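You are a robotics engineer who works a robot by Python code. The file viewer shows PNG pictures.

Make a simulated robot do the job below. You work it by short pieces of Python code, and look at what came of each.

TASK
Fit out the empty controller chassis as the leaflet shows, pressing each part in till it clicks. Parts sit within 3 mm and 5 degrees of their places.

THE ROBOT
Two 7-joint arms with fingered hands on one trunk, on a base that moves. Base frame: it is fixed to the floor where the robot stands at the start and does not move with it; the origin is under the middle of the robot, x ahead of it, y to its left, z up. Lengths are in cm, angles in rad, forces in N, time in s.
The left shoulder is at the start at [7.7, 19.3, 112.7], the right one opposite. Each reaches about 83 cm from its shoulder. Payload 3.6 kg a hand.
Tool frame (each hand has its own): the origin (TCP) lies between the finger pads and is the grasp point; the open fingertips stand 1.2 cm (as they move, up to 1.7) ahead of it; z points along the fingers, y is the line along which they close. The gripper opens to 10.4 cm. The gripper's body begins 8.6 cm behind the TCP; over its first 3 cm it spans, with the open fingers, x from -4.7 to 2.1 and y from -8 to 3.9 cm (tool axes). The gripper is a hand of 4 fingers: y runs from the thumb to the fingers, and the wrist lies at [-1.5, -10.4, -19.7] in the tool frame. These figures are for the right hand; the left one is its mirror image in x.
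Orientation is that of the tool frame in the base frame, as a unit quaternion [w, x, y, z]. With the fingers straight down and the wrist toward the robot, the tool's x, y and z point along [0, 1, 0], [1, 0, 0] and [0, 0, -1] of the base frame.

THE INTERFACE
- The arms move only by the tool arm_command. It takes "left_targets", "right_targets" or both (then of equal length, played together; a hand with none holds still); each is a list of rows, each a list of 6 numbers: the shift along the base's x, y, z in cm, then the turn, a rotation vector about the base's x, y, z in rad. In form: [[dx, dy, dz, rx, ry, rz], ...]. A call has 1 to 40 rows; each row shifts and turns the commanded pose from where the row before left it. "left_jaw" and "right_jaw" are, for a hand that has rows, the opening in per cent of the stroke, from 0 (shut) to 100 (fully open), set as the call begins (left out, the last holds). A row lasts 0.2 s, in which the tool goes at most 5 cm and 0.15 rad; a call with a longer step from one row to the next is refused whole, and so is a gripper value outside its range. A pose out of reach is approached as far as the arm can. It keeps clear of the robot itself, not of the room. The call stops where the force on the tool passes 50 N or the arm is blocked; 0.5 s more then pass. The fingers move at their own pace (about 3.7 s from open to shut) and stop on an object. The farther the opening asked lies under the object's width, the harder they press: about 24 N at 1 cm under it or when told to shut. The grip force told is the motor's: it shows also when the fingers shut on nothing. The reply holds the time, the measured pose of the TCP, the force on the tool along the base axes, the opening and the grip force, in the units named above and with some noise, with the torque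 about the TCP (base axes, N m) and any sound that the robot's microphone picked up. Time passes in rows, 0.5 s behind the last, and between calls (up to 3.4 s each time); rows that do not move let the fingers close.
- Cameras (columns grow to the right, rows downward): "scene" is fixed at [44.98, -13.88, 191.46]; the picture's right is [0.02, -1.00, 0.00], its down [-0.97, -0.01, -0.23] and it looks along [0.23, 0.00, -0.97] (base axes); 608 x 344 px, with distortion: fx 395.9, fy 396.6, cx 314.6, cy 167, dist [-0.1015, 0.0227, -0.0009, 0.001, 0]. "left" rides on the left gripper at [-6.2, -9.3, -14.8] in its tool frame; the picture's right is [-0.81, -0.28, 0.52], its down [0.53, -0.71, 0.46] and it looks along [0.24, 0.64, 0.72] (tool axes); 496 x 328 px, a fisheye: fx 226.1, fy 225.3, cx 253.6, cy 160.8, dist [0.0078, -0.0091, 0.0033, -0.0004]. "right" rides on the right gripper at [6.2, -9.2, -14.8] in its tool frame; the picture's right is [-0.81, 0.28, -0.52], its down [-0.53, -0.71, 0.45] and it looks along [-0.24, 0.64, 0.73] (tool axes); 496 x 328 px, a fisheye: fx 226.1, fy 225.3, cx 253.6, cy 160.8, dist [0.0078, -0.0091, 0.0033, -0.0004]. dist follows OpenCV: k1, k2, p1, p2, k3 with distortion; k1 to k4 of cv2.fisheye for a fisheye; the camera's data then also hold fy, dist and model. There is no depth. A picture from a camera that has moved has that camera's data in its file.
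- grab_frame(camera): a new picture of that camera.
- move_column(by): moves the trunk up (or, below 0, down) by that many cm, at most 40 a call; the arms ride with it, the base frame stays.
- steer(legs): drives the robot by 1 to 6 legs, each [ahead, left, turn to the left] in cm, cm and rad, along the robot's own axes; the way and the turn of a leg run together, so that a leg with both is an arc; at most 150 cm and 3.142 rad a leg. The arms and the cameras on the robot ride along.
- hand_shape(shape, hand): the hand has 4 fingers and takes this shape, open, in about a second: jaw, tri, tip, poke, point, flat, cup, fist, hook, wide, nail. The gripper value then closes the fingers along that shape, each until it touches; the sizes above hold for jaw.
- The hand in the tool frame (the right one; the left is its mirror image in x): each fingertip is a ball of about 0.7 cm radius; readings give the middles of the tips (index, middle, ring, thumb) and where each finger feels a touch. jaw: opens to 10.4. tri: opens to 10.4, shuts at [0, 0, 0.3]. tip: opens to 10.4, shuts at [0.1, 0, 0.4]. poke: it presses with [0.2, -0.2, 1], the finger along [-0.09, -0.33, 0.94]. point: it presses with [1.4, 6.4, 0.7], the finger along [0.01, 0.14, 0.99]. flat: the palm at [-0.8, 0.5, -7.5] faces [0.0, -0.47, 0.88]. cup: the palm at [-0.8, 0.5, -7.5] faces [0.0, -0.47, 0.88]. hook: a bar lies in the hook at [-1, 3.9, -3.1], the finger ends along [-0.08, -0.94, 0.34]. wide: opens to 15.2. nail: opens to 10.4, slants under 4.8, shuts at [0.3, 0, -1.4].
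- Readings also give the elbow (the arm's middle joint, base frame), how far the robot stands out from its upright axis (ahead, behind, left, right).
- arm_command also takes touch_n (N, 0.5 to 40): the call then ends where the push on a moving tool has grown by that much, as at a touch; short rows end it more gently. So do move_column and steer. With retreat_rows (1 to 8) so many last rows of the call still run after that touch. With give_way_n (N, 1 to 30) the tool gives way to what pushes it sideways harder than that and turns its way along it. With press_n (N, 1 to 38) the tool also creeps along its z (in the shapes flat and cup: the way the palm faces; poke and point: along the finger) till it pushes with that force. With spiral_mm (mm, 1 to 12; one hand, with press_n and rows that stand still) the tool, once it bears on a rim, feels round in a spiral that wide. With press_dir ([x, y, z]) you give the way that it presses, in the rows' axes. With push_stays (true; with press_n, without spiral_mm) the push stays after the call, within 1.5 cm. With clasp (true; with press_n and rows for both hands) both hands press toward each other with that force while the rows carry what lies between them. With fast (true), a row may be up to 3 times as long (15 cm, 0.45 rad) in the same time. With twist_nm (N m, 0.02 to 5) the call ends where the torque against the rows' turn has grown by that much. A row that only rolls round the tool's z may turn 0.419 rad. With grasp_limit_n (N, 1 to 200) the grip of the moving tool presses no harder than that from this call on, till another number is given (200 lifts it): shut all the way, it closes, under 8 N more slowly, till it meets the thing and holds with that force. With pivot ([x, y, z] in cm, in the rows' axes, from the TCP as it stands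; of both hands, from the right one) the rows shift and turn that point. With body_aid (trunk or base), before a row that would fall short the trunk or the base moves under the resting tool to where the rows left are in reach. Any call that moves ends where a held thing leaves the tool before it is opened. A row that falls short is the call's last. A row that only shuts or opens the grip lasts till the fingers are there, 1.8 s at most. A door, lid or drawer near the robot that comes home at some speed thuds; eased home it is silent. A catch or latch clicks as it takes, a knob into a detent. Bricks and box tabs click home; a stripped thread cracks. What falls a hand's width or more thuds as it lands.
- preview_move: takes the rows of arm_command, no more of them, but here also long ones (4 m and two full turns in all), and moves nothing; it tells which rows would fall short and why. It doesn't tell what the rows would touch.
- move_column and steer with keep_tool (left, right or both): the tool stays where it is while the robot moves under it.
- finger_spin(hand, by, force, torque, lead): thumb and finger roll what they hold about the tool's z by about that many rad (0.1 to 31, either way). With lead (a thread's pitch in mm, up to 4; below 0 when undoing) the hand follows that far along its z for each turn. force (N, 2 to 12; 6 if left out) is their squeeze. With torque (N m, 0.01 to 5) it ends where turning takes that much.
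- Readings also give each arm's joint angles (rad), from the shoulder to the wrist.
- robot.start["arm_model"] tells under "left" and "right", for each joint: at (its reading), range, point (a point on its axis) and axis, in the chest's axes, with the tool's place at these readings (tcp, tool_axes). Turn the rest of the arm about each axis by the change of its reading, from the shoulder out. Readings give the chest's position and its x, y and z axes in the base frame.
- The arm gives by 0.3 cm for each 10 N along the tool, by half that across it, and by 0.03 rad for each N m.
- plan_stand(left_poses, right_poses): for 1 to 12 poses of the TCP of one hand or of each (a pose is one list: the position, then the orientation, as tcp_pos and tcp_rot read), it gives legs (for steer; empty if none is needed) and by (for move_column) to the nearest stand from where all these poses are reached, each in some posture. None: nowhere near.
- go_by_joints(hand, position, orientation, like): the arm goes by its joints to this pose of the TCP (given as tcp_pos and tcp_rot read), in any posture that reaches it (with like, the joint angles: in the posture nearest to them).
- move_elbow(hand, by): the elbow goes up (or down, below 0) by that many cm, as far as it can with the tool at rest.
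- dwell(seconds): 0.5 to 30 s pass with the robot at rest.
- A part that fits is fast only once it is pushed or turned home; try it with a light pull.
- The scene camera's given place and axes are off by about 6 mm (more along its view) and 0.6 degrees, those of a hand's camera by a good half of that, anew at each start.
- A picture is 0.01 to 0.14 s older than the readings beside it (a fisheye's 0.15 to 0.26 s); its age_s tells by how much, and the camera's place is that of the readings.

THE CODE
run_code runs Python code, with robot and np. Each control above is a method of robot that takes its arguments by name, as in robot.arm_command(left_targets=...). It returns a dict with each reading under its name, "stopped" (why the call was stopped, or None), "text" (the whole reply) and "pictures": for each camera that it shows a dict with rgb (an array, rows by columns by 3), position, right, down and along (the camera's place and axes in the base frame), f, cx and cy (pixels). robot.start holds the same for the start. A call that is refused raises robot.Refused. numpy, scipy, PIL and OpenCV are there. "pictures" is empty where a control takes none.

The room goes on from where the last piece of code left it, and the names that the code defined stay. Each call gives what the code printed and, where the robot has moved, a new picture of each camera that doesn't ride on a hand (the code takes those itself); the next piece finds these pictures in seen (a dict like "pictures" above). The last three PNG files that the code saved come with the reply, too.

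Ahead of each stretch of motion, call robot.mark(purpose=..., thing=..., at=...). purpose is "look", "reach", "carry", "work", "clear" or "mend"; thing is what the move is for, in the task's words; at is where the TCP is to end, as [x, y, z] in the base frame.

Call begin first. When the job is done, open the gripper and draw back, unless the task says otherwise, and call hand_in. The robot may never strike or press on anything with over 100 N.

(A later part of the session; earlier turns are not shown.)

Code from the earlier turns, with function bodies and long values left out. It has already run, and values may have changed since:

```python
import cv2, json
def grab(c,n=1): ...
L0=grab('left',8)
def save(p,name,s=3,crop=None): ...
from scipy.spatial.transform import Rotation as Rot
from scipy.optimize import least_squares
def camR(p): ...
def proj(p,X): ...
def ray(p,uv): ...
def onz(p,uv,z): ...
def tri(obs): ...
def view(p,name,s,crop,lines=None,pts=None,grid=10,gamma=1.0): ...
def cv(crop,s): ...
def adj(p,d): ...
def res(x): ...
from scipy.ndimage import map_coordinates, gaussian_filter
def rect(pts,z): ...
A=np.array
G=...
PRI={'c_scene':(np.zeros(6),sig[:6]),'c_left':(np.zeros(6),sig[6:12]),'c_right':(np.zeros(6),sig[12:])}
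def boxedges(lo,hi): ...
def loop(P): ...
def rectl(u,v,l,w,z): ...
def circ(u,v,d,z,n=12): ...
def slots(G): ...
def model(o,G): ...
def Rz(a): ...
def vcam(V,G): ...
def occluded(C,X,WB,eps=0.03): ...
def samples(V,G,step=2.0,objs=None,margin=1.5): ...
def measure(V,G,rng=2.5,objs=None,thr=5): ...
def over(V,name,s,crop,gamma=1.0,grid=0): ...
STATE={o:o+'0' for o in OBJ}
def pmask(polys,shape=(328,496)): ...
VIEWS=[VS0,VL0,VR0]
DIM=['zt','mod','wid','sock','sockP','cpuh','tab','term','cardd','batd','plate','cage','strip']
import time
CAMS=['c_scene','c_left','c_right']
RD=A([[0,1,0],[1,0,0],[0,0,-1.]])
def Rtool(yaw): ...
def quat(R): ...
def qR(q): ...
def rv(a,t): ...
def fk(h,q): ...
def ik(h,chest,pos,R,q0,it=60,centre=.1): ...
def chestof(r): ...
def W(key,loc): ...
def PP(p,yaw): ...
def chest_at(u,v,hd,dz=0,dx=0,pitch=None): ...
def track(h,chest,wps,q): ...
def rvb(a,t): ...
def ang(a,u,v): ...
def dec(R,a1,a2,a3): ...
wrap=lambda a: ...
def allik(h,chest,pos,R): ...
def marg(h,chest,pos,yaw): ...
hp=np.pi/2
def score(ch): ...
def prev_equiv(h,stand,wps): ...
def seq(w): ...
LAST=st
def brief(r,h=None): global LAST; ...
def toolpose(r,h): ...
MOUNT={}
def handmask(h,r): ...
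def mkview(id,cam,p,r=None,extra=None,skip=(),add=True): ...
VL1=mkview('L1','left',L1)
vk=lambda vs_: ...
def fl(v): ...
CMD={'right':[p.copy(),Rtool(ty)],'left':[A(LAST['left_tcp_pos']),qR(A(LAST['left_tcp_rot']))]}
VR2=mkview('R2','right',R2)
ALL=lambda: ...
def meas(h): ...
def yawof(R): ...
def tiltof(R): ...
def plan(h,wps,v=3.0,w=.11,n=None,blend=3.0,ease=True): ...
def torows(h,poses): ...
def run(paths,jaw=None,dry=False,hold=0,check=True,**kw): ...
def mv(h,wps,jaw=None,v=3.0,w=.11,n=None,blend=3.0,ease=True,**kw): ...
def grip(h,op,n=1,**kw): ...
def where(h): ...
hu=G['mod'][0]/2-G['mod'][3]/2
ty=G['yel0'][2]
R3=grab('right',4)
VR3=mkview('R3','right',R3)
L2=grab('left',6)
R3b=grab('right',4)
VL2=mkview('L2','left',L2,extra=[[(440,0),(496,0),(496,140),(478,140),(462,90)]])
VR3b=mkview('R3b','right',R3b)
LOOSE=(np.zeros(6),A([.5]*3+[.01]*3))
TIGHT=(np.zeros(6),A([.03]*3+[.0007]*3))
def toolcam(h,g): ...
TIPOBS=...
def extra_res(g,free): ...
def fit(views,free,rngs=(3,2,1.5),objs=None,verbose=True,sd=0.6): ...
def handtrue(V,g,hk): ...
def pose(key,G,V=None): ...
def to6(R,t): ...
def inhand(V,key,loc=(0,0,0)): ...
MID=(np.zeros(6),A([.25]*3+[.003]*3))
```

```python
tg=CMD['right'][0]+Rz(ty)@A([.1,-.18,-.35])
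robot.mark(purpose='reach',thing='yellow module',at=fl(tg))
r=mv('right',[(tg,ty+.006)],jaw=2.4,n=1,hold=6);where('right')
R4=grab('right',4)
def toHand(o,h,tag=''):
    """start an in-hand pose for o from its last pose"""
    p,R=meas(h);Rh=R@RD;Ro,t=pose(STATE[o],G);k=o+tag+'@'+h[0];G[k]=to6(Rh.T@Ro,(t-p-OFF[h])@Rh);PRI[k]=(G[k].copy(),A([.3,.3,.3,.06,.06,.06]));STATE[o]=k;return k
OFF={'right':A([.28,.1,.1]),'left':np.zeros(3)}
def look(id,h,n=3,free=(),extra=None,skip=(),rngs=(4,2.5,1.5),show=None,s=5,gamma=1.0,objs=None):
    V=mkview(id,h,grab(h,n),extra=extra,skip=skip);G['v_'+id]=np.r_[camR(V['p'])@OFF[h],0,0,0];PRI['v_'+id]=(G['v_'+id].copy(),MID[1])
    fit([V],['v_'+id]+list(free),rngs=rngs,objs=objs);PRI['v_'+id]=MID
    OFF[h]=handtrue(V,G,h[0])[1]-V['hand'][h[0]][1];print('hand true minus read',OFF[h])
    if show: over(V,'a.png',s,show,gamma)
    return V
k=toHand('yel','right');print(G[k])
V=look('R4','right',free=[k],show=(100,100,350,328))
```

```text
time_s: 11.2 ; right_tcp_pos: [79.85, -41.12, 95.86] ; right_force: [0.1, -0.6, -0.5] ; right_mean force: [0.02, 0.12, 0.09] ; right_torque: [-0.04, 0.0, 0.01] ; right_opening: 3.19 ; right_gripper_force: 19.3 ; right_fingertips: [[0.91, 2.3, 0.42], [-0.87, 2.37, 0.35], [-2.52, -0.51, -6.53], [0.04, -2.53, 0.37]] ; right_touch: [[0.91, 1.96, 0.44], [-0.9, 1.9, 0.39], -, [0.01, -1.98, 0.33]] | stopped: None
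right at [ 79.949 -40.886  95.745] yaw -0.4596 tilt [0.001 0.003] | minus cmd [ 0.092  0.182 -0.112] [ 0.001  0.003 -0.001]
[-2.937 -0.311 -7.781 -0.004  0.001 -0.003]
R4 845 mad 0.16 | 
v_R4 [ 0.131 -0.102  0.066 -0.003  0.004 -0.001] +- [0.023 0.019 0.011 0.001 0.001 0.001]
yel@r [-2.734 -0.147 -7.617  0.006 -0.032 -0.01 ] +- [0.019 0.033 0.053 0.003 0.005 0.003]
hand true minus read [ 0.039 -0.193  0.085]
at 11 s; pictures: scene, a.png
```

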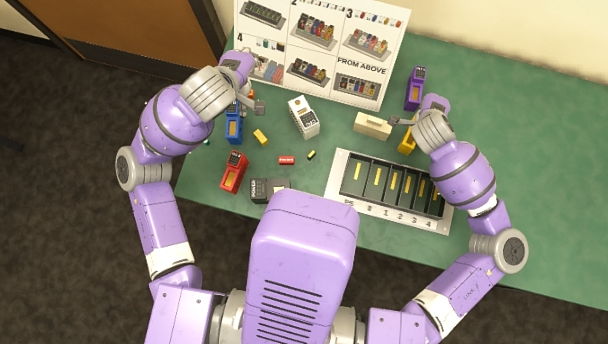

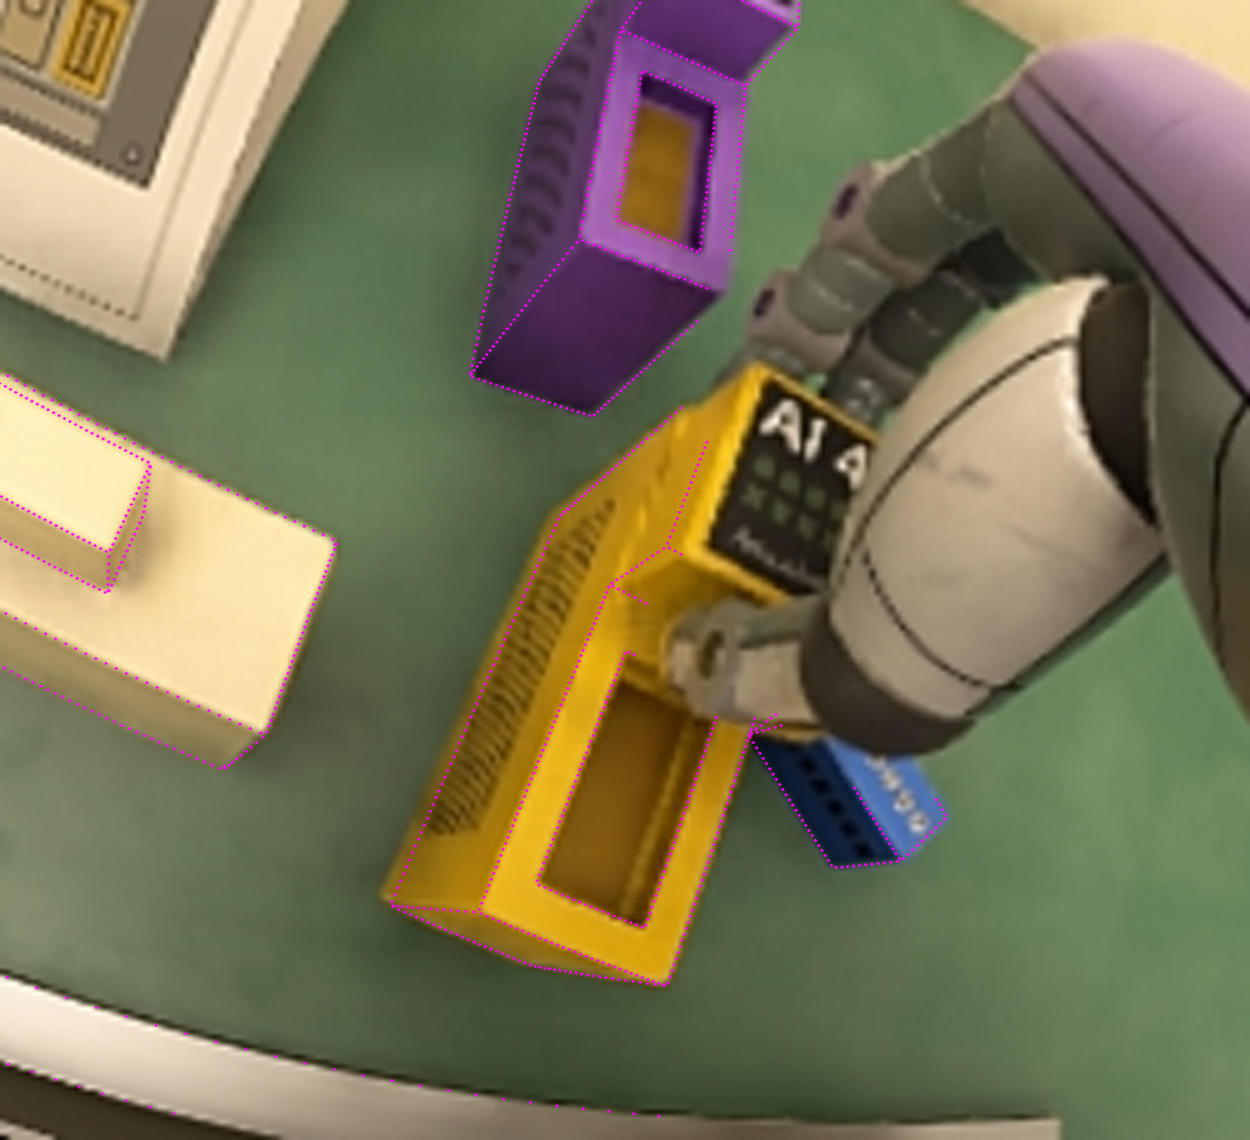

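```python
src='''
def measure(V,G,rng=2.5,objs=None,thr=5):
    if 'sm' not in V: V['sm']=gaussian_filter(V['p']['rgb'].astype(float),(.5,.5,0))
    S=samples(V,G);out={};ss=np.arange(-rng-.5,rng+.51,.25)
    if not S: return out
    allp=np.concatenate([s[2] for s in S.values()]);alln=np.concatenate([s[3] for s in S.values()]);allid=np.concatenate([s[0]+1000*i for i,s in enumerate(S.values())])
    for io,(o,(ei,tt,uv,n)) in enumerate(S.items()):
        if (objs is not None and o not in objs) or o in V.get('skip',()): continue
        tg=np.c_[n[:,1],-n[:,0]];I=0
        for k in(-1.5,-.75,0,.75,1.5):
            Q=uv[:,None]+ss[None,:,None]*n[:,None]+k*tg[:,None]
            I=I+np.stack([map_coordinates(V['sm'][...,c],[Q[...,1],Q[...,0]],order=1,mode='nearest') for c in range(3)],-1)/5
        dI=I[:,4:]-I[:,:-4]; Y=dI@[.3,.59,.11]; g=np.sqrt(Y**2+CW*((dI-Y[...,None])**2).mean(-1));s=ss[2:-2]
        j=(g*np.exp(-.5*(s/(rng*.9))**2)*np.c_[np.zeros(len(g)),(g[:,1:-1]>=g[:,2:])&(g[:,1:-1]>=g[:,:-2]),np.zeros(len(g))]).argmax(1)
        r=np.arange(len(j));ok=(j>0)&(j<len(s)-1)&(g[r,j]>thr);j=np.clip(j,1,len(s)-2)
        w=np.clip(g-.6*g[r,j][:,None],0,None)*(abs(s[None]-s[j][:,None])<=1.0);off=(w*s).sum(1)/np.maximum(w.sum(1),1e-9)
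        dd=allp[None]-uv[:,None];close=(abs((dd*n[:,None]).sum(-1))<1.9)&(abs((dd*tg[:,None]).sum(-1))<2.5)&(abs(n@alln.T)>.95)&(allid[None]!=(ei+1000*io)[:,None])
        ok&=~close.any(1)
        if ok.any(): out[o]=(ei[ok],tt[ok],(uv+off[:,None]*n)[ok],n[ok],np.clip(g[r,j][ok]/20,.3,1))
    return out
'''
exec(src);CW=1.5
G[k]=A([-2.73,0.0,-7.65,0,0,0]);PRI[k]=(G[k].copy(),A([.3,.3,.3,.03,.01,.01]))
fit([V],['v_R4',k],rngs=(2,1.5,1.5));over(V,'b.png',6,(160,150,290,310))
def cmdcam(h,p):
    t,R=CMD[h];Rc_=R@MOUNT[h][0];return dict(p,position=t+R@MOUNT[h][1],right=Rc_[:,0],down=Rc_[:,1],along=Rc_[:,2],read=(p['position'],camR(p)))
OFF={'right':A([.13,0,0]),'left':np.zeros(3)}
def look(id,h,n=3,free=(),extra=None,skip=(),rngs=(4,2.5,1.5,1.5),show=None,s=5,gamma=1.0,objs=None):
    V=mkview(id,h,cmdcam(h,grab(h,n)),extra=extra,skip=skip);G['v_'+id]=np.r_[camR(V['p'])@OFF[h],0,0,0];PRI['v_'+id]=(G['v_'+id].copy(),A([.2]*3+[.006]*3))
    fit([V],['v_'+id]+list(free),rngs=rngs,objs=objs,verbose=list(free) or ['x']);PRI['v_'+id]=(np.zeros(6),A([.12]*3+[.004]*3))
    Rh,th=handtrue(V,G,h[0]);OFF[h]=th-CMD[h][0];print('hand true minus cmd',OFF[h],Rot.from_matrix(Rh@V['hand'][h[0]][0].T).as_rotvec())
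    if show: over(V,'a.png',s,show,gamma)
    return V
def toHand(o,h,tag=''):
    p,R=CMD[h];Rh=R@RD;Ro,t=pose(STATE[o],G);k=o+tag+'@'+h[0];G[k]=to6(Rh.T@Ro,(t-p-OFF[h])@Rh);PRI[k]=(G[k].copy(),A([.3,.3,.3,.04,.02,.02]));STATE[o]=k;return k
def newkey(o,tag,sg=(.2,.2,.2,.03,.02,.02)):
    k0=STATE[o];k=o+tag+'@'+k0[-1];G[k]=G[k0].copy();PRI[k]=(G[k].copy(),A(sg));STATE[o]=k;return k
def handfor(k,h,pos,yaw,level=True):
    """commanded tool pose that puts the held part's origin at pos with that yaw"""
    g=G[k];Ro=rv([0,0,1],g[3])@(rv([1,0,0],g[4])@rv([0,1,0],g[5]) if level else np.eye(3));Rh=Rz(yaw)@Ro.T
    return A(pos)-Rh@g[:3]-OFF[h],Rh@RD
def slot(i,z,u=0): return W('ch0',[u,slots(G)[0][i],z])
cy=G['ch0'][2]
p1,R1_=handfor(k,'right',slot(5,6.2),cy,level=False);p0=CMD['right'][0]
robot.mark(purpose='carry',thing='yellow module',at=fl(p1-[0,0,4.7]))
r=mv('right',[(p0+[0,0,8.0],None),(p1+[0,0,2.2],R1_),(p1,R1_)],v=2.5,hold=2)
k=newkey('yel','b')
V=look('R5','right',free=[k],show=(40,100,320,328),gamma=.75)
```

```text
R4 875 mad 0.14 | 
v_R4 [ 0.131 -0.097  0.068 -0.003  0.004 -0.001] +- [0.022 0.018 0.011 0.001 0.001 0.001]
yel@r [-2.769  0.108 -7.537 -0.003  0.006 -0.007] +- [0.017 0.016 0.049 0.002 0.002 0.003]
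time_s: 14.3 ; right_tcp_pos: [63.28, -46.42, 101.77] ; right_force: [-0.5, -0.1, -1.0] ; right_mean force: [0.04, -0.36, -1.0] ; right_torque: [-0.01, -0.03, 0.04] ; right_opening: 3.17 ; right_gripper_force: 18.4 ; right_fingertips: [[0.91, 2.3, 0.42], [-0.9, 2.34, 0.43], [-2.62, -0.48, -6.55], [0.04, -2.53, 0.37]] ; right_touch: [[0.93, 1.91, 0.4], [-0.89, 1.91, 0.42], -, [-0.02, -1.98, 0.38]] | stopped: None
R5 1076 mad 0.17 | 
yelb@r [-2.823  0.025 -8.357  0.001 -0.005 -0.003] +- [0.018 0.015 0.049 0.002 0.002 0.003]
hand true minus cmd [ 0.243 -0.105  0.102] [0.003 0.01  0.002]
at 14 s; pictures: scene, b.png, a.png
```

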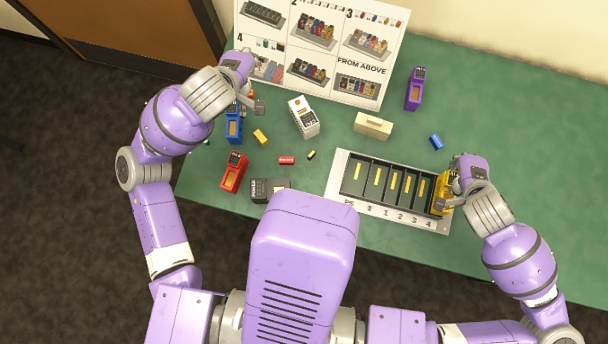

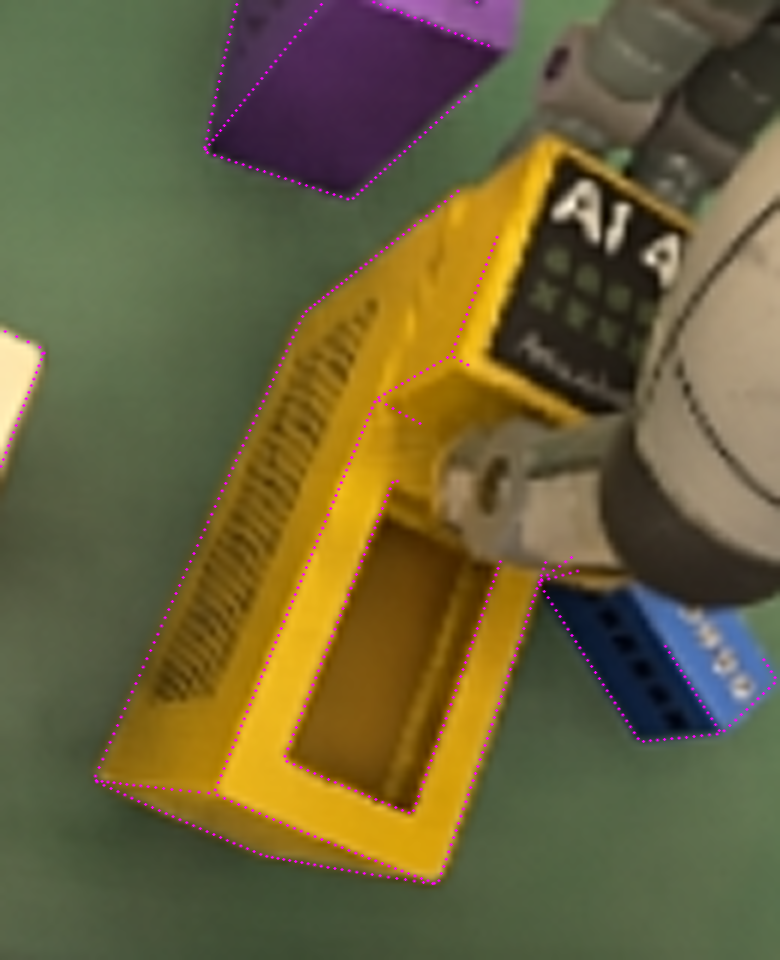

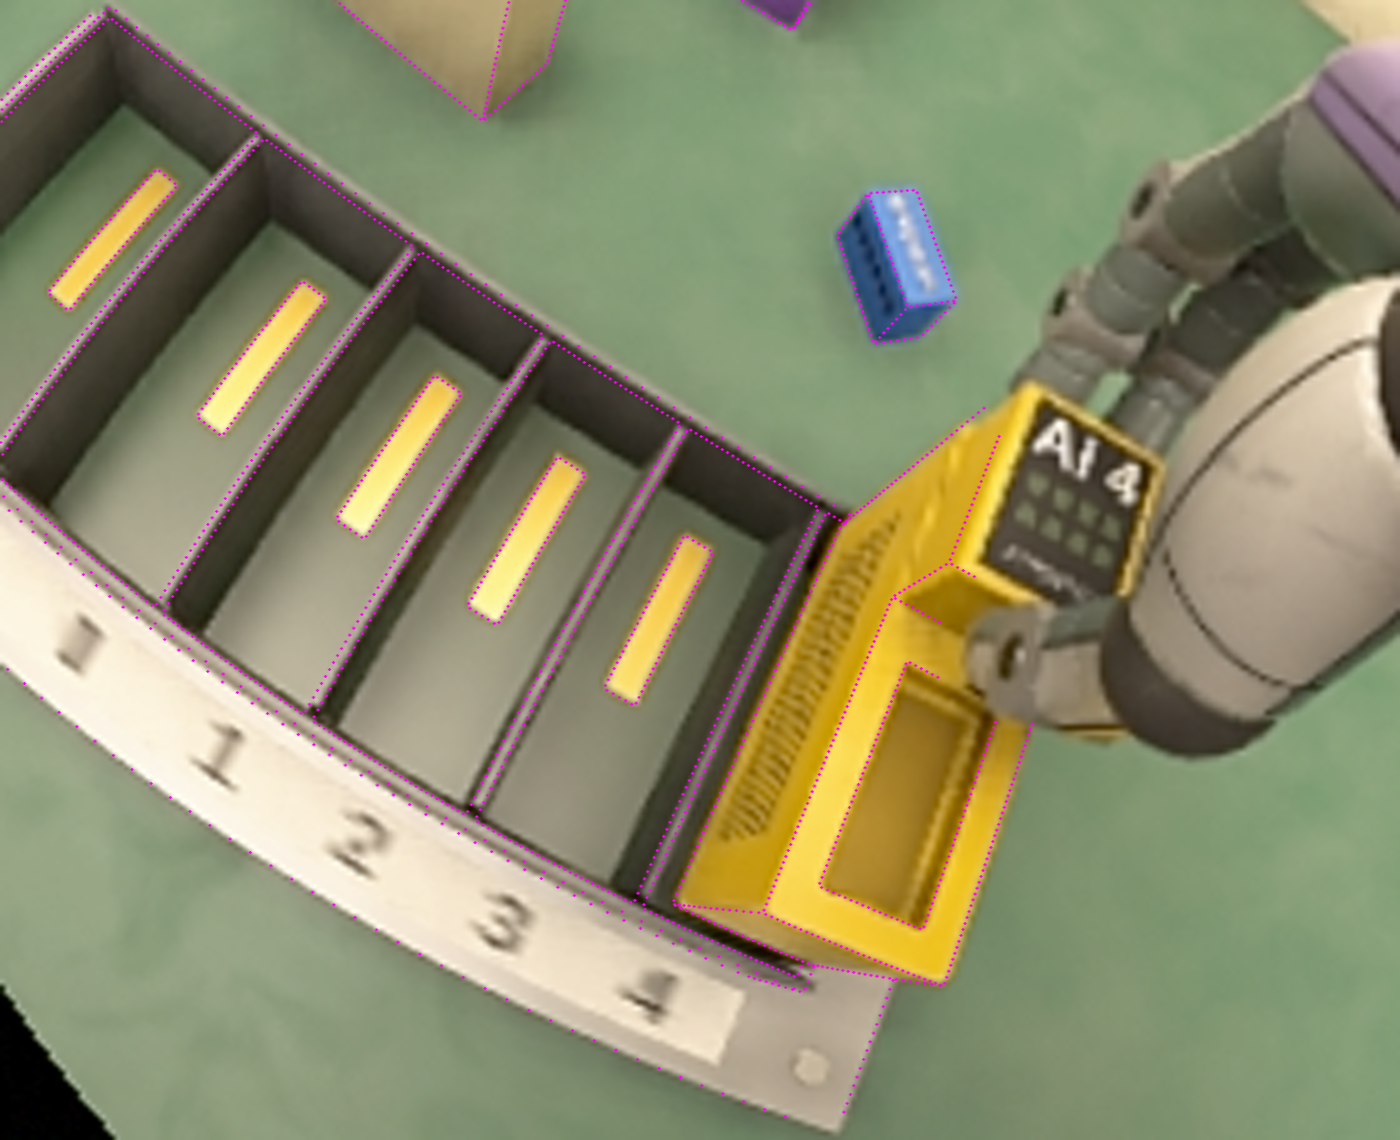

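```python
t0=time.time()
fit(VIEWS,ALL(),rngs=(2.5,2,1.5),verbose=DIM+['ch0',k,'yel@r']+CAMS+vk(VIEWS));print(time.time()-t0)
def rel(V,k,base,loc):
    R,t=pose(k,G,V);Rb,tb=pose(base,G,V);return to6(Rb.T@R,(t-tb)@Rb-A(loc))
def upd(V):
    h=V['cam'];Rh,th=handtrue(V,G,h[0]);OFF[h]=th-V['hand'][h[0]][1];print('off',OFF[h],Rot.from_matrix(Rh@V['hand'][h[0]][0].T).as_rotvec())
upd(V);print(rel(V,k,'ch0',[0,slots(G)[0][5],0]));where('right')
over(V,'a.png',9,(130,170,280,328),.7)
S5=grab('scene',4);VS5=mkview('S5','scene',S5,add=False);VS5['hand']['r']=handtrue(V,G,'r');over(VS5,'b.png',14,(400,160,470,240),.7)
```

```text
S0 841 mad 0.13 | L0 725 mad 0.23 | R0 588 mad 0.14 | L1 888 mad 0.18 | R1 838 mad 0.12 | R2 795 mad 0.16 | R3 854 mad 0.13 | L2 797 mad 0.17 | R4 874 mad 0.13 | R5 1283 mad 0.15 | 
zt [88.121] +- [0.117]
mod [9.464 6.453 8.659 3.765] +- [0.018 0.018 0.022 0.013]
wid [5.347 4.355 3.154] +- [0.017 0.016 0.007]
sock [-1.97   4.041  1.837] +- [0.012 0.021 0.009]
sockP [-1.969  2.496  1.772] +- [0.03  0.049 0.04 ]
cpuh [-3.513  1.38  -0.822  1.047  2.595] +- [0.03  0.037 0.024 0.039 0.086]
tab [3.856 1.292 8.732] +- [0.022 0.01  0.027]
term [3.887 1.766 2.645 2.751] +- [0.03  0.018 0.025 0.064]
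cardd [2.305 0.858 2.859] +- [0.077 0.037 0.058]
batd [1.288 2.317] +- [0.041 0.098]
plate [-8.411  6.927 16.949  0.432] +- [0.018 0.015 0.031 0.027]
cage [5.313 4.931 0.238 0.205 0.454] +- [0.012 0.03  0.011 0.008 0.01 ]
strip [1.791 4.522 0.849 1.487] +- [0.02  0.036 0.01  0.029]
ch0 [ 63.462 -34.55   -0.259] +- [0.077 0.078 0.002]
yel@r [-2.809  0.121 -7.433 -0.003  0.005 -0.005] +- [0.064 0.055 0.098 0.003 0.003 0.003]
yelb@r [-2.864  0.041 -8.246  0.001 -0.005 -0.001] +- [0.064 0.055 0.095 0.003 0.003 0.003]
c_scene [ 0.215 -0.306  0.456 -0.003  0.004  0.01 ] +- [0.214 0.223 0.171 0.002 0.002 0.002]
c_left [ 0.143  0.479  0.206  0.001  0.001 -0.002] +- [0.108 0.095 0.106 0.001 0.001 0.001]
c_right [-0.033 -0.257 -0.408 -0.007  0.004 -0.004] +- [0.051 0.055 0.095 0.002 0.002 0.002]
v_L0 [-0.005 -0.012  0.004 -0.    -0.    -0.   ] +- [0.027 0.028 0.027 0.001 0.001 0.001]
v_R0 [ 0.194  0.122 -0.061 -0.     0.    -0.   ] +- [0.122 0.119 0.106 0.002 0.002 0.002]
v_L1 [-0.046  0.212 -0.235  0.001  0.    -0.001] +- [0.048 0.051 0.046 0.001 0.001 0.001]
v_R1 [ 0.133  0.037 -0.235 -0.     0.001  0.001] +- [0.095 0.102 0.093 0.002 0.002 0.001]
v_R2 [-0.157 -0.093 -0.001  0.001  0.004 -0.011] +- [0.09  0.087 0.085 0.002 0.002 0.002]
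v_R3 [-0.083 -0.19  -0.129  0.001  0.003 -0.   ] +- [0.081 0.079 0.084 0.002 0.002 0.002]
v_L2 [ 0.008  0.019  0.002 -0.     0.     0.   ] +- [0.027 0.028 0.027 0.001 0.001 0.001]
v_R4 [ 0.078  0.036  0.024 -0.002  0.004 -0.001] +- [0.081 0.079 0.085 0.002 0.002 0.002]
v_R5 [ 0.109 -0.1    0.095 -0.002 -0.004 -0.002] +- [0.077 0.079 0.08  0.002 0.002 0.002]
23.467824935913086
off [ 0.102 -0.046 -0.016] [0.002 0.004 0.002]
[-0.008 -0.143  5.441  0.005 -0.004  0.003]
right at [ 63.29  -46.251 101.886] yaw -0.255 tilt [0.001 0.003] | minus cmd [0.06  0.019 0.075] [0.001 0.003 0.002]
at 14 s; pictures: a.png, b.png
```

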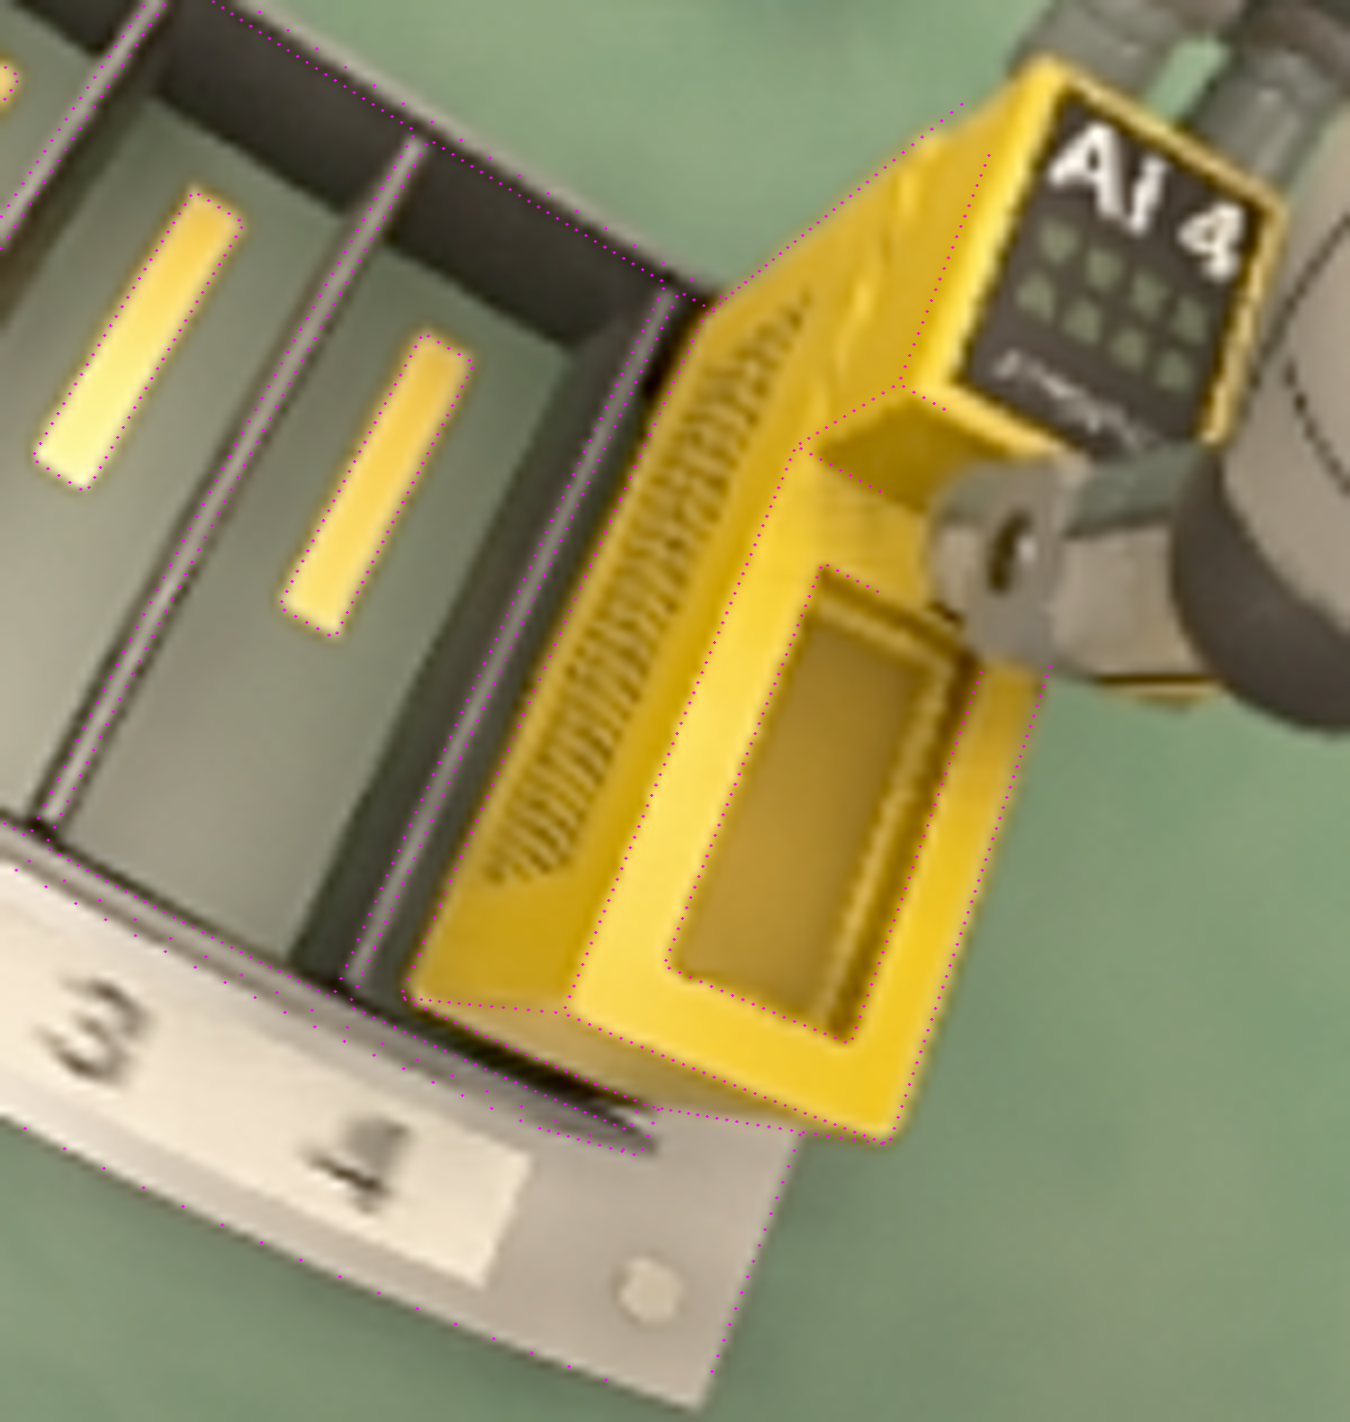

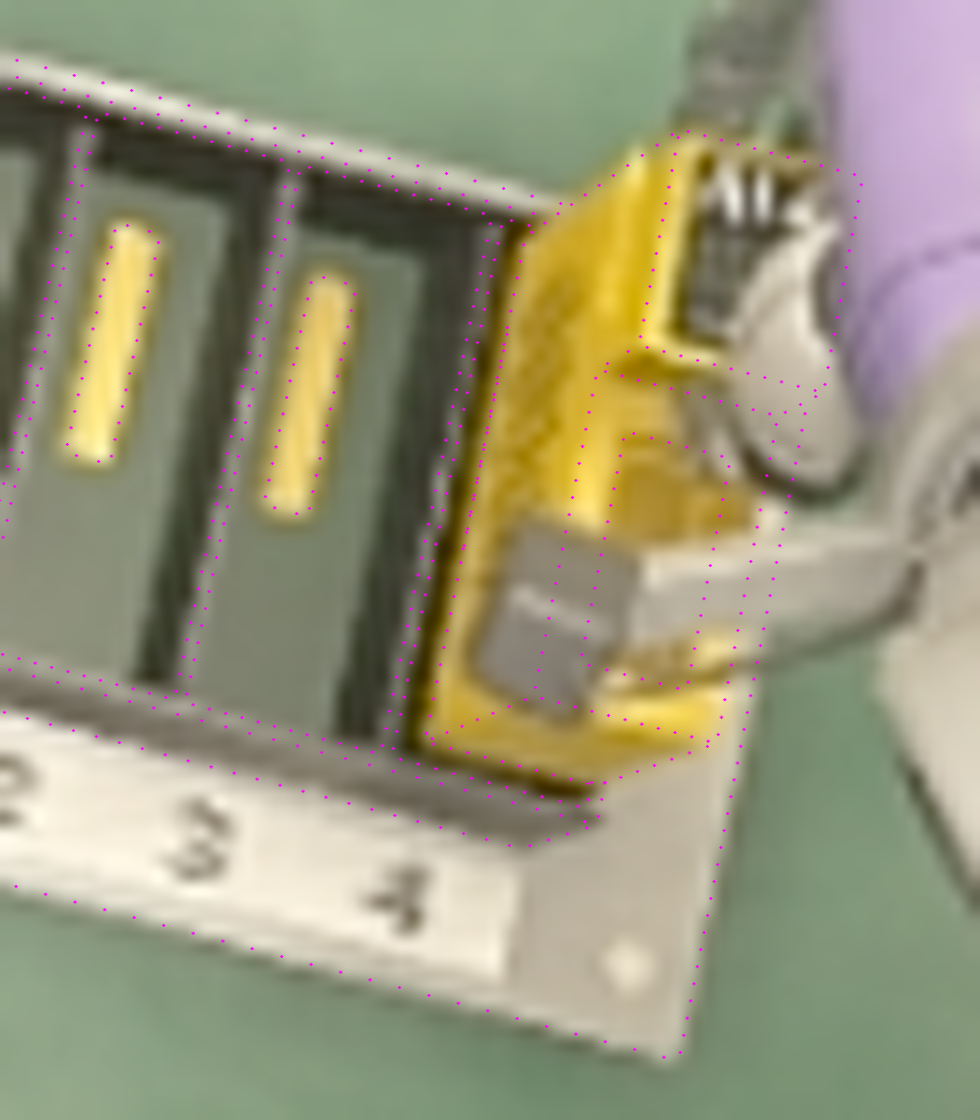

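```python
cy=G['ch0'][2]
p=CMD['right'][0]+Rz(cy)@A([0.01,.143,0]);y=yawof(CMD['right'][1])-.005
robot.mark(purpose='carry',thing='yellow module',at=fl(p-[0,0,3.95]))
r=run({'right':[(p-[0,0,z],Rtool(y)) for z in(.15,.55,1.05,1.55,2.05,2.55,3.05,3.45,3.75,4.0,4.2)]},touch_n=6);where('right')
k=newkey('yel','c');V=look('R6','right',free=[k],show=(40,100,320,328),gamma=.75,s=4);print(rel(V,k,'ch0',[0,slots(G)[0][5],0]))
```

```text
time_s: 17.0 ; right_tcp_pos: [63.26, -46.17, 98.18] ; right_force: [0.2, -2.4, -2.3] ; right_torque: [-0.03, -0.02, 0.01] ; right_opening: 3.25 ; right_gripper_force: 19.2 ; right_fingertips: [[0.91, 2.3, 0.42], [-0.9, 2.34, 0.43], [-2.62, -0.48, -6.55], [0.04, -2.53, 0.37]] ; right_touch: [[0.89, 1.92, 0.42], [-0.94, 1.93, 0.41], -, [0.02, -2.01, 0.26]] ; heard: snap ; stopped in row 11 (right hand): the force on the tool changed by as much as was asked; the commanded pose now lies on the row's line, as far along as the tool got | stopped: stopped in row 11 (right hand): the force on the tool changed by as much as was asked; the commanded pose now lies on the row's line, as far along as the tool got
right at [ 63.285 -46.068  98.18 ] yaw -0.2636 tilt [0.002 0.002] | minus cmd [0. 0. 0.] [0. 0. 0.]
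R6 1405 mad 0.17 | 
yelc@r [-2.841  0.138 -8.182 -0.006  0.017 -0.006] +- [0.042 0.043 0.052 0.003 0.006 0.006]
hand true minus cmd [ 0.049 -0.053 -0.034] [ 0.    -0.001 -0.   ]
[-0.01   0.175  1.849 -0.01   0.019 -0.004]
at 17 s; pictures: scene, a.png
```

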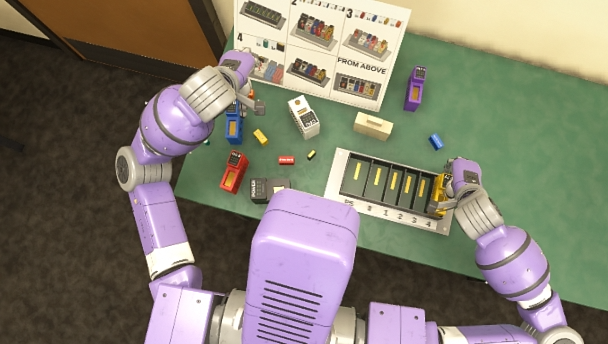

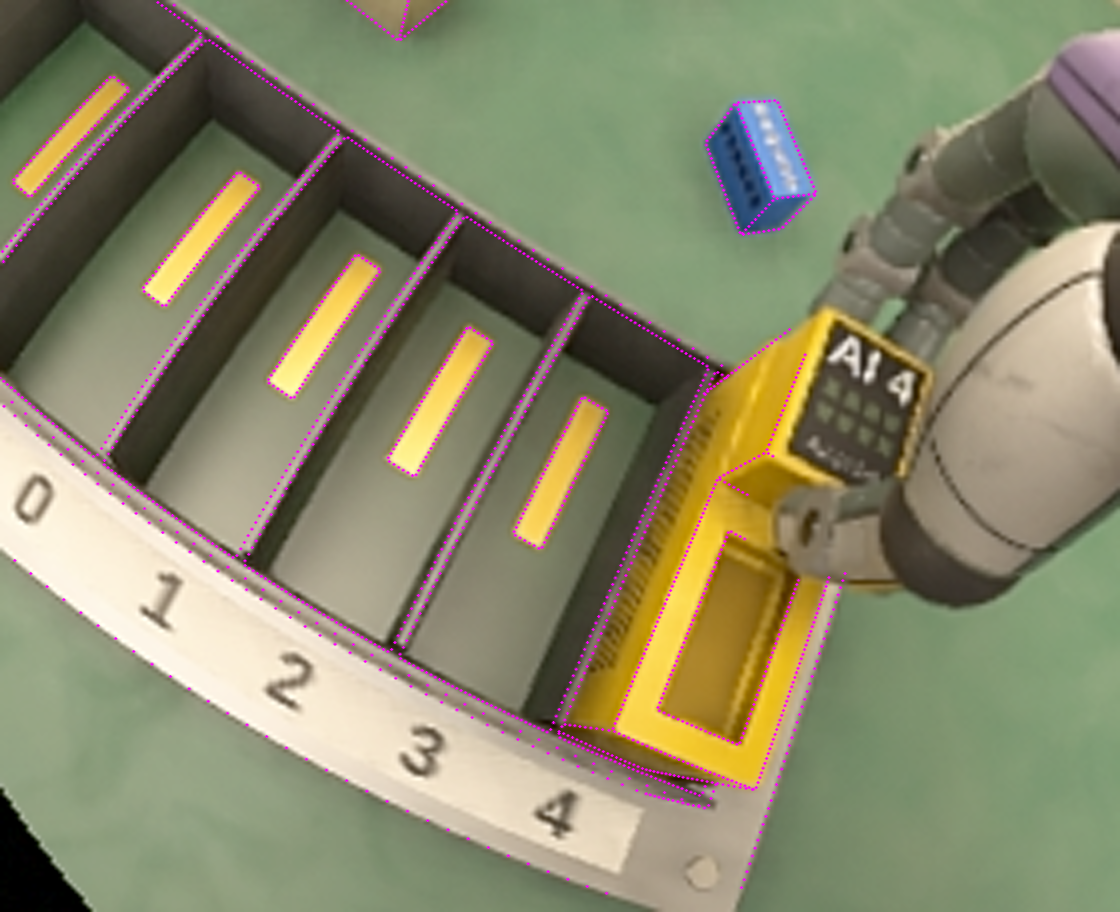

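```python
CMD['right'][1]=Rtool(y)
robot.mark(purpose='work',thing='yellow module',at=fl(CMD['right'][0]-[0,0,.3]))
r=run({'right':[]},hold=4,check=False,press_n=14);where('right')
k=newkey('yel','d',(.2,.2,.3,.01,.005,.005));G[k][4:]=0;PRI[k][0][4:]=0;V=look('R7','right',free=[k],show=(40,100,320,328),gamma=.75,s=4);print(rel(V,k,'ch0',[0,slots(G)[0][5],0]))
```

```text
time_s: 18.0 ; right_tcp_pos: [63.27, -46.11, 98.0] ; right_force: [-1.5, -2.1, 12.1] ; right_mean force: [-1.7, -2.2, 9.52] ; right_torque: [-0.02, -0.01, 0.02] ; right_opening: 3.36 ; right_gripper_force: 22.2 ; right_fingertips: [[0.84, 2.37, 0.38], [-0.89, 2.35, 0.32], [-2.62, -0.48, -6.55], [-0.16, -2.46, 0.21]] ; right_touch: [[0.81, 1.89, 0.43], [-0.84, 1.88, 0.28], -, [-0.11, -2.06, 0.24]] | stopped: None
right at [ 63.159 -45.999  98.09 ] yaw -0.2615 tilt [-0.002 -0.004] | minus cmd [0. 0. 0.] [-0.002 -0.004  0.   ]
R7 1424 mad 0.17 | 
yeld@r [-2.866 -0.007 -8.111 -0.002  0.003 -0.001] +- [0.026 0.031 0.047 0.003 0.004 0.004]
hand true minus cmd [ 0.181 -0.073 -0.043] [ 0.001 -0.006 -0.002]
[ 0.02   0.081  1.798 -0.006  0.005 -0.007]
at 18 s; pictures: scene, a.png
```

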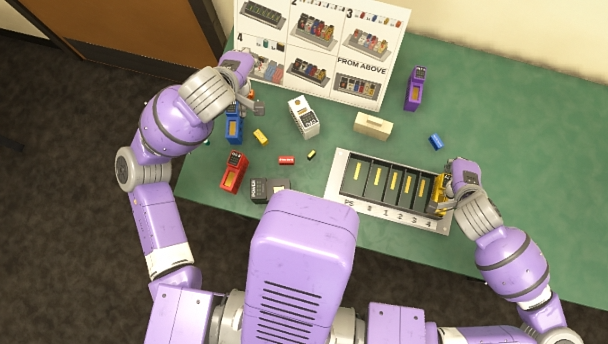

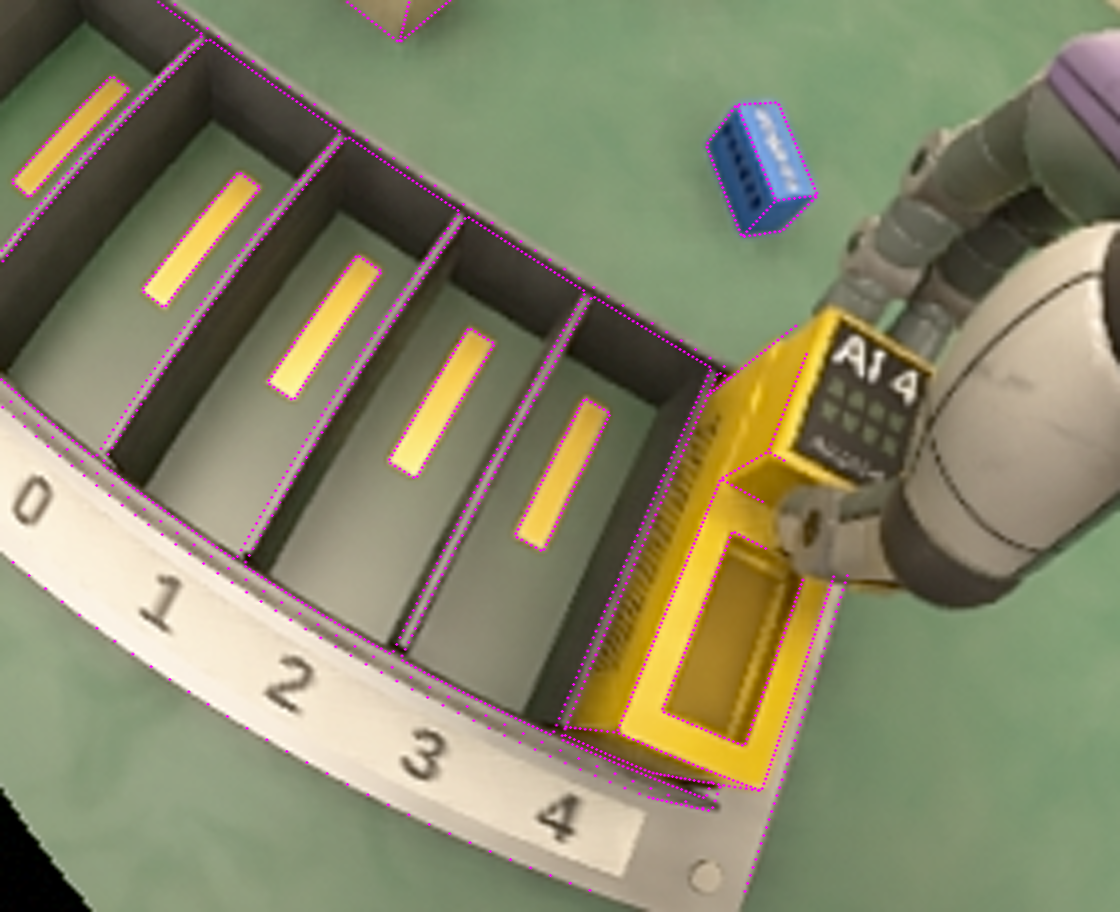

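```python
r=run({'right':[]},hold=4,check=False,press_n=28);where('right')
k=newkey('yel','e',(.2,.2,.3,.01,.005,.005));V=look('R8','right',free=[k],show=(40,100,320,328),gamma=.75,s=4);print(rel(V,k,'ch0',[0,slots(G)[0][5],0]))
```

```text
time_s: 19.0 ; right_tcp_pos: [63.39, -46.03, 97.96] ; right_force: [-0.5, -1.8, 25.8] ; right_mean force: [-1.84, -1.95, 21.8] ; right_torque: [-0.01, 0.04, 0.01] ; right_opening: 3.38 ; right_gripper_force: 23.4 ; right_fingertips: [[0.83, 2.3, 0.31], [-0.89, 2.35, 0.32], [-2.62, -0.48, -6.55], [-0.16, -2.46, 0.21]] ; right_touch: [[0.82, 1.84, 0.29], [-0.92, 1.93, 0.3], -, [-0.07, -2.07, 0.14]] | stopped: None
right at [ 63.332 -46.014  98.003] yaw -0.2653 tilt [-0.003 -0.016] | minus cmd [0. 0. 0.] [-0.003 -0.016 -0.004]
R8 1426 mad 0.17 | 
yele@r [-2.938  0.    -7.961  0.     0.003  0.001] +- [0.025 0.031 0.047 0.003 0.004 0.004]
hand true minus cmd [ 0.052 -0.087 -0.096] [-0.001 -0.014 -0.002]
[ 0.056  0.076  1.786 -0.004  0.006 -0.012]
at 19 s; pictures: scene, a.png
```

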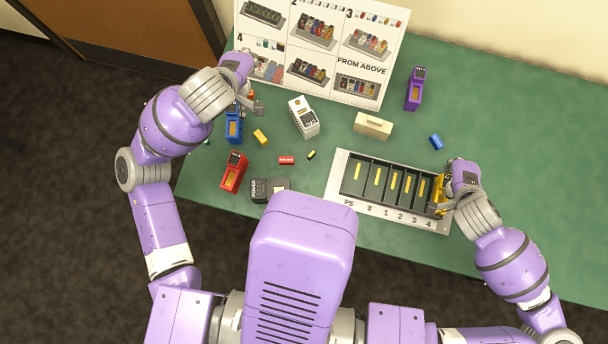

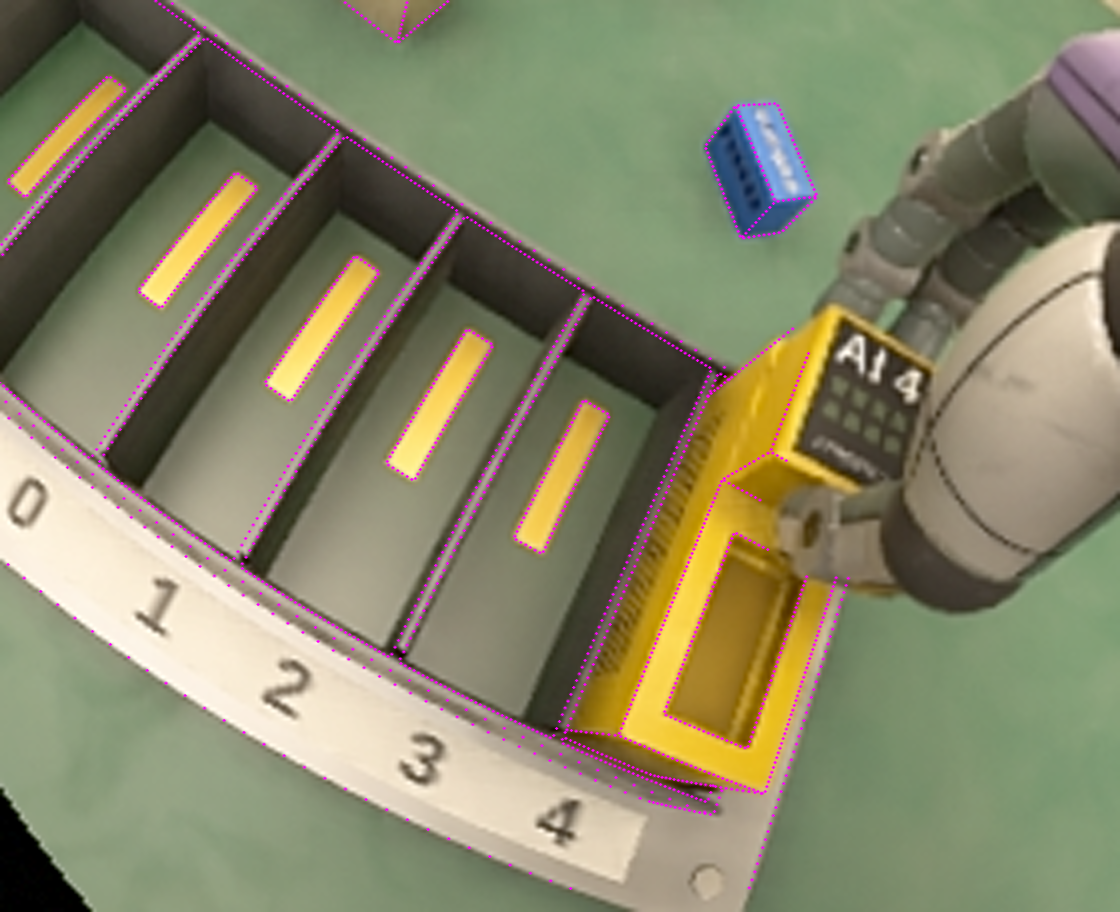

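```python
robot.mark(purpose='work',thing='yellow module',at=fl(CMD['right'][0]+[0,0,.2]))
r=run({'right':[]},hold=4,check=False,press_n=4,press_dir=[0,0,1]);where('right')
k=newkey('yel','f',(.2,.2,.3,.01,.005,.005));V=look('R9','right',free=[k]);print(rel(V,k,'ch0',[0,slots(G)[0][5],0]))
print(robot.preview_move(right_targets=[[0]*6])['text'])
```

```text
time_s: 20.3 ; right_tcp_pos: [63.29, -46.09, 98.32] ; right_force: [1.1, -2.9, -12.0] ; right_mean force: [0.43, -2.6, 1.47] ; right_torque: [-0.05, -0.11, -0.09] ; right_opening: 3.08 ; right_gripper_force: 18.6 ; right_fingertips: [[0.99, 2.45, 0.39], [-0.9, 2.43, 0.39], [-2.62, -0.48, -6.55], [-0.08, -2.52, 0.3]] ; right_touch: [[0.93, 1.91, 0.43], [-0.91, 1.9, 0.45], -, [-0.12, -1.92, 0.29]] | stopped: None
right at [ 63.15  -46.067  98.174] yaw -0.2643 tilt [0.001 0.003] | minus cmd [0. 0. 0.] [ 0.001  0.003 -0.003]
R9 1397 mad 0.16 | 
yelf@r [-2.853  0.049 -8.254 -0.002  0.005  0.   ] +- [0.033 0.032 0.049 0.003 0.004 0.004]
hand true minus cmd [ 0.158 -0.019  0.018] [ 0.003  0.005 -0.002]
[-0.084  0.109  1.831 -0.007  0.006  0.006]
every row is in reach
right fingertips at the last pose, as now bent (base frame): [[65.8, -45.8, 98.4], [65.4, -47.5, 98.4], [62.1, -48.4, 105.4], [60.9, -45.4, 98.5]]
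at 20 s; pictures: scene
```

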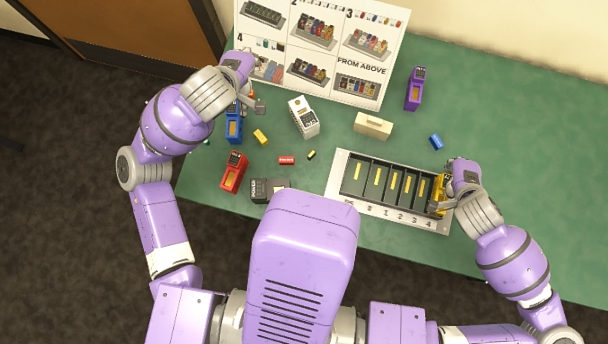

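```python
def sync(h,R=None):
    """recover the commanded position from the preview's fingertips"""
    R=CMD[h][1] if R is None else R;T=A(LAST[h+'_fingertips']);ps=[]
    for d in np.linspace(-.04,.04,5):
        r=robot.preview_move(**{h+'_targets':[[float(d)]*3+[0,0,0]]});F=r[h+' fingertips at the last pose, as now bent (base frame)']
        F=A(json.loads(F) if isinstance(F,str) else F);ps.append((F-T@R.T).mean(0)-d)
    CMD[h]=[np.mean(ps,0),R];return CMD[h][0]
print(sync('right'));print(CMD['left'][0],sync('left',Rtool(-.1445)))
def seat(o,i):
    k=o+'S';G[k]=np.r_[slot(i,1.6),G['ch0'][2],0,0];PRI[k]=(G[k].copy(),A([.2,.2,.3,.01,.003,.003]));STATE[o]=k
seat('yel',5)
VIEWS[:]=[v for v in VIEWS if v['id'] not in('R6','R8','R9')]
p0=CMD['right'][0].copy()
robot.mark(purpose='clear',thing='yellow module',at=fl(p0+[0,0,3]))
r=mv('right',[(p0-[0,0,.4],None)],jaw=4.8,n=1,hold=1)
tg=W('blk0',[.35,0,7.8])-A([.1,0,0]);ty=G['blk0'][2]-hp
robot.mark(purpose='reach',thing='blank cover',at=fl(tg))
r=mv('right',[(p0+[0,0,3.5],None),(tg+[0,0,5.5],ty),(tg,ty)],hold=1,blend=2.5)
OFF['right']=A([.1,0,0])
V=look('R10','right',free=['yelS'],show=(60,80,340,328),s=4);print(inhand(V,'blk0',[.35,0,7.8]))
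```

```text
[ 63.255 -46.038  98.808]
[ 80.71   0.2  113.17] [ 80.661   0.173 113.07 ]
time_s: 21.2 ; right_tcp_pos: [63.34, -46.06, 98.41] ; right_force: [0.4, 0.2, -0.3] ; right_torque: [0.02, 0.0, 0.02] ; right_opening: 4.2 ; right_gripper_force: 0.2 ; right_fingertips: [[0.87, 2.91, 0.4], [-0.9, 2.88, 0.35], [-2.63, -0.5, -6.37], [-0.08, -2.95, 0.34]] | stopped: None
time_s: 24.4 ; right_tcp_pos: [79.27, -28.96, 95.93] ; right_force: [-0.1, -0.3, -0.3] ; right_torque: [0.0, -0.04, 0.01] ; right_opening: 4.72 ; right_gripper_force: 0.0 ; right_fingertips: [[0.94, 3.09, 0.37], [-0.96, 3.09, 0.45], [-2.47, -0.67, -5.56], [0.06, -3.22, 0.32]] | stopped: None
R10 716 mad 0.32 | 
yelS [ 60.583 -45.401  89.721  -0.259   0.      0.   ] +- [0.2   0.2   0.3   0.01  0.003 0.003]
hand true minus cmd [-0.266  0.084 -0.083] [-0.003 -0.007  0.002]
[ 0.374  0.042  0.08   1.569  0.007 -0.   ]
at 24 s; pictures: scene, a.png
```

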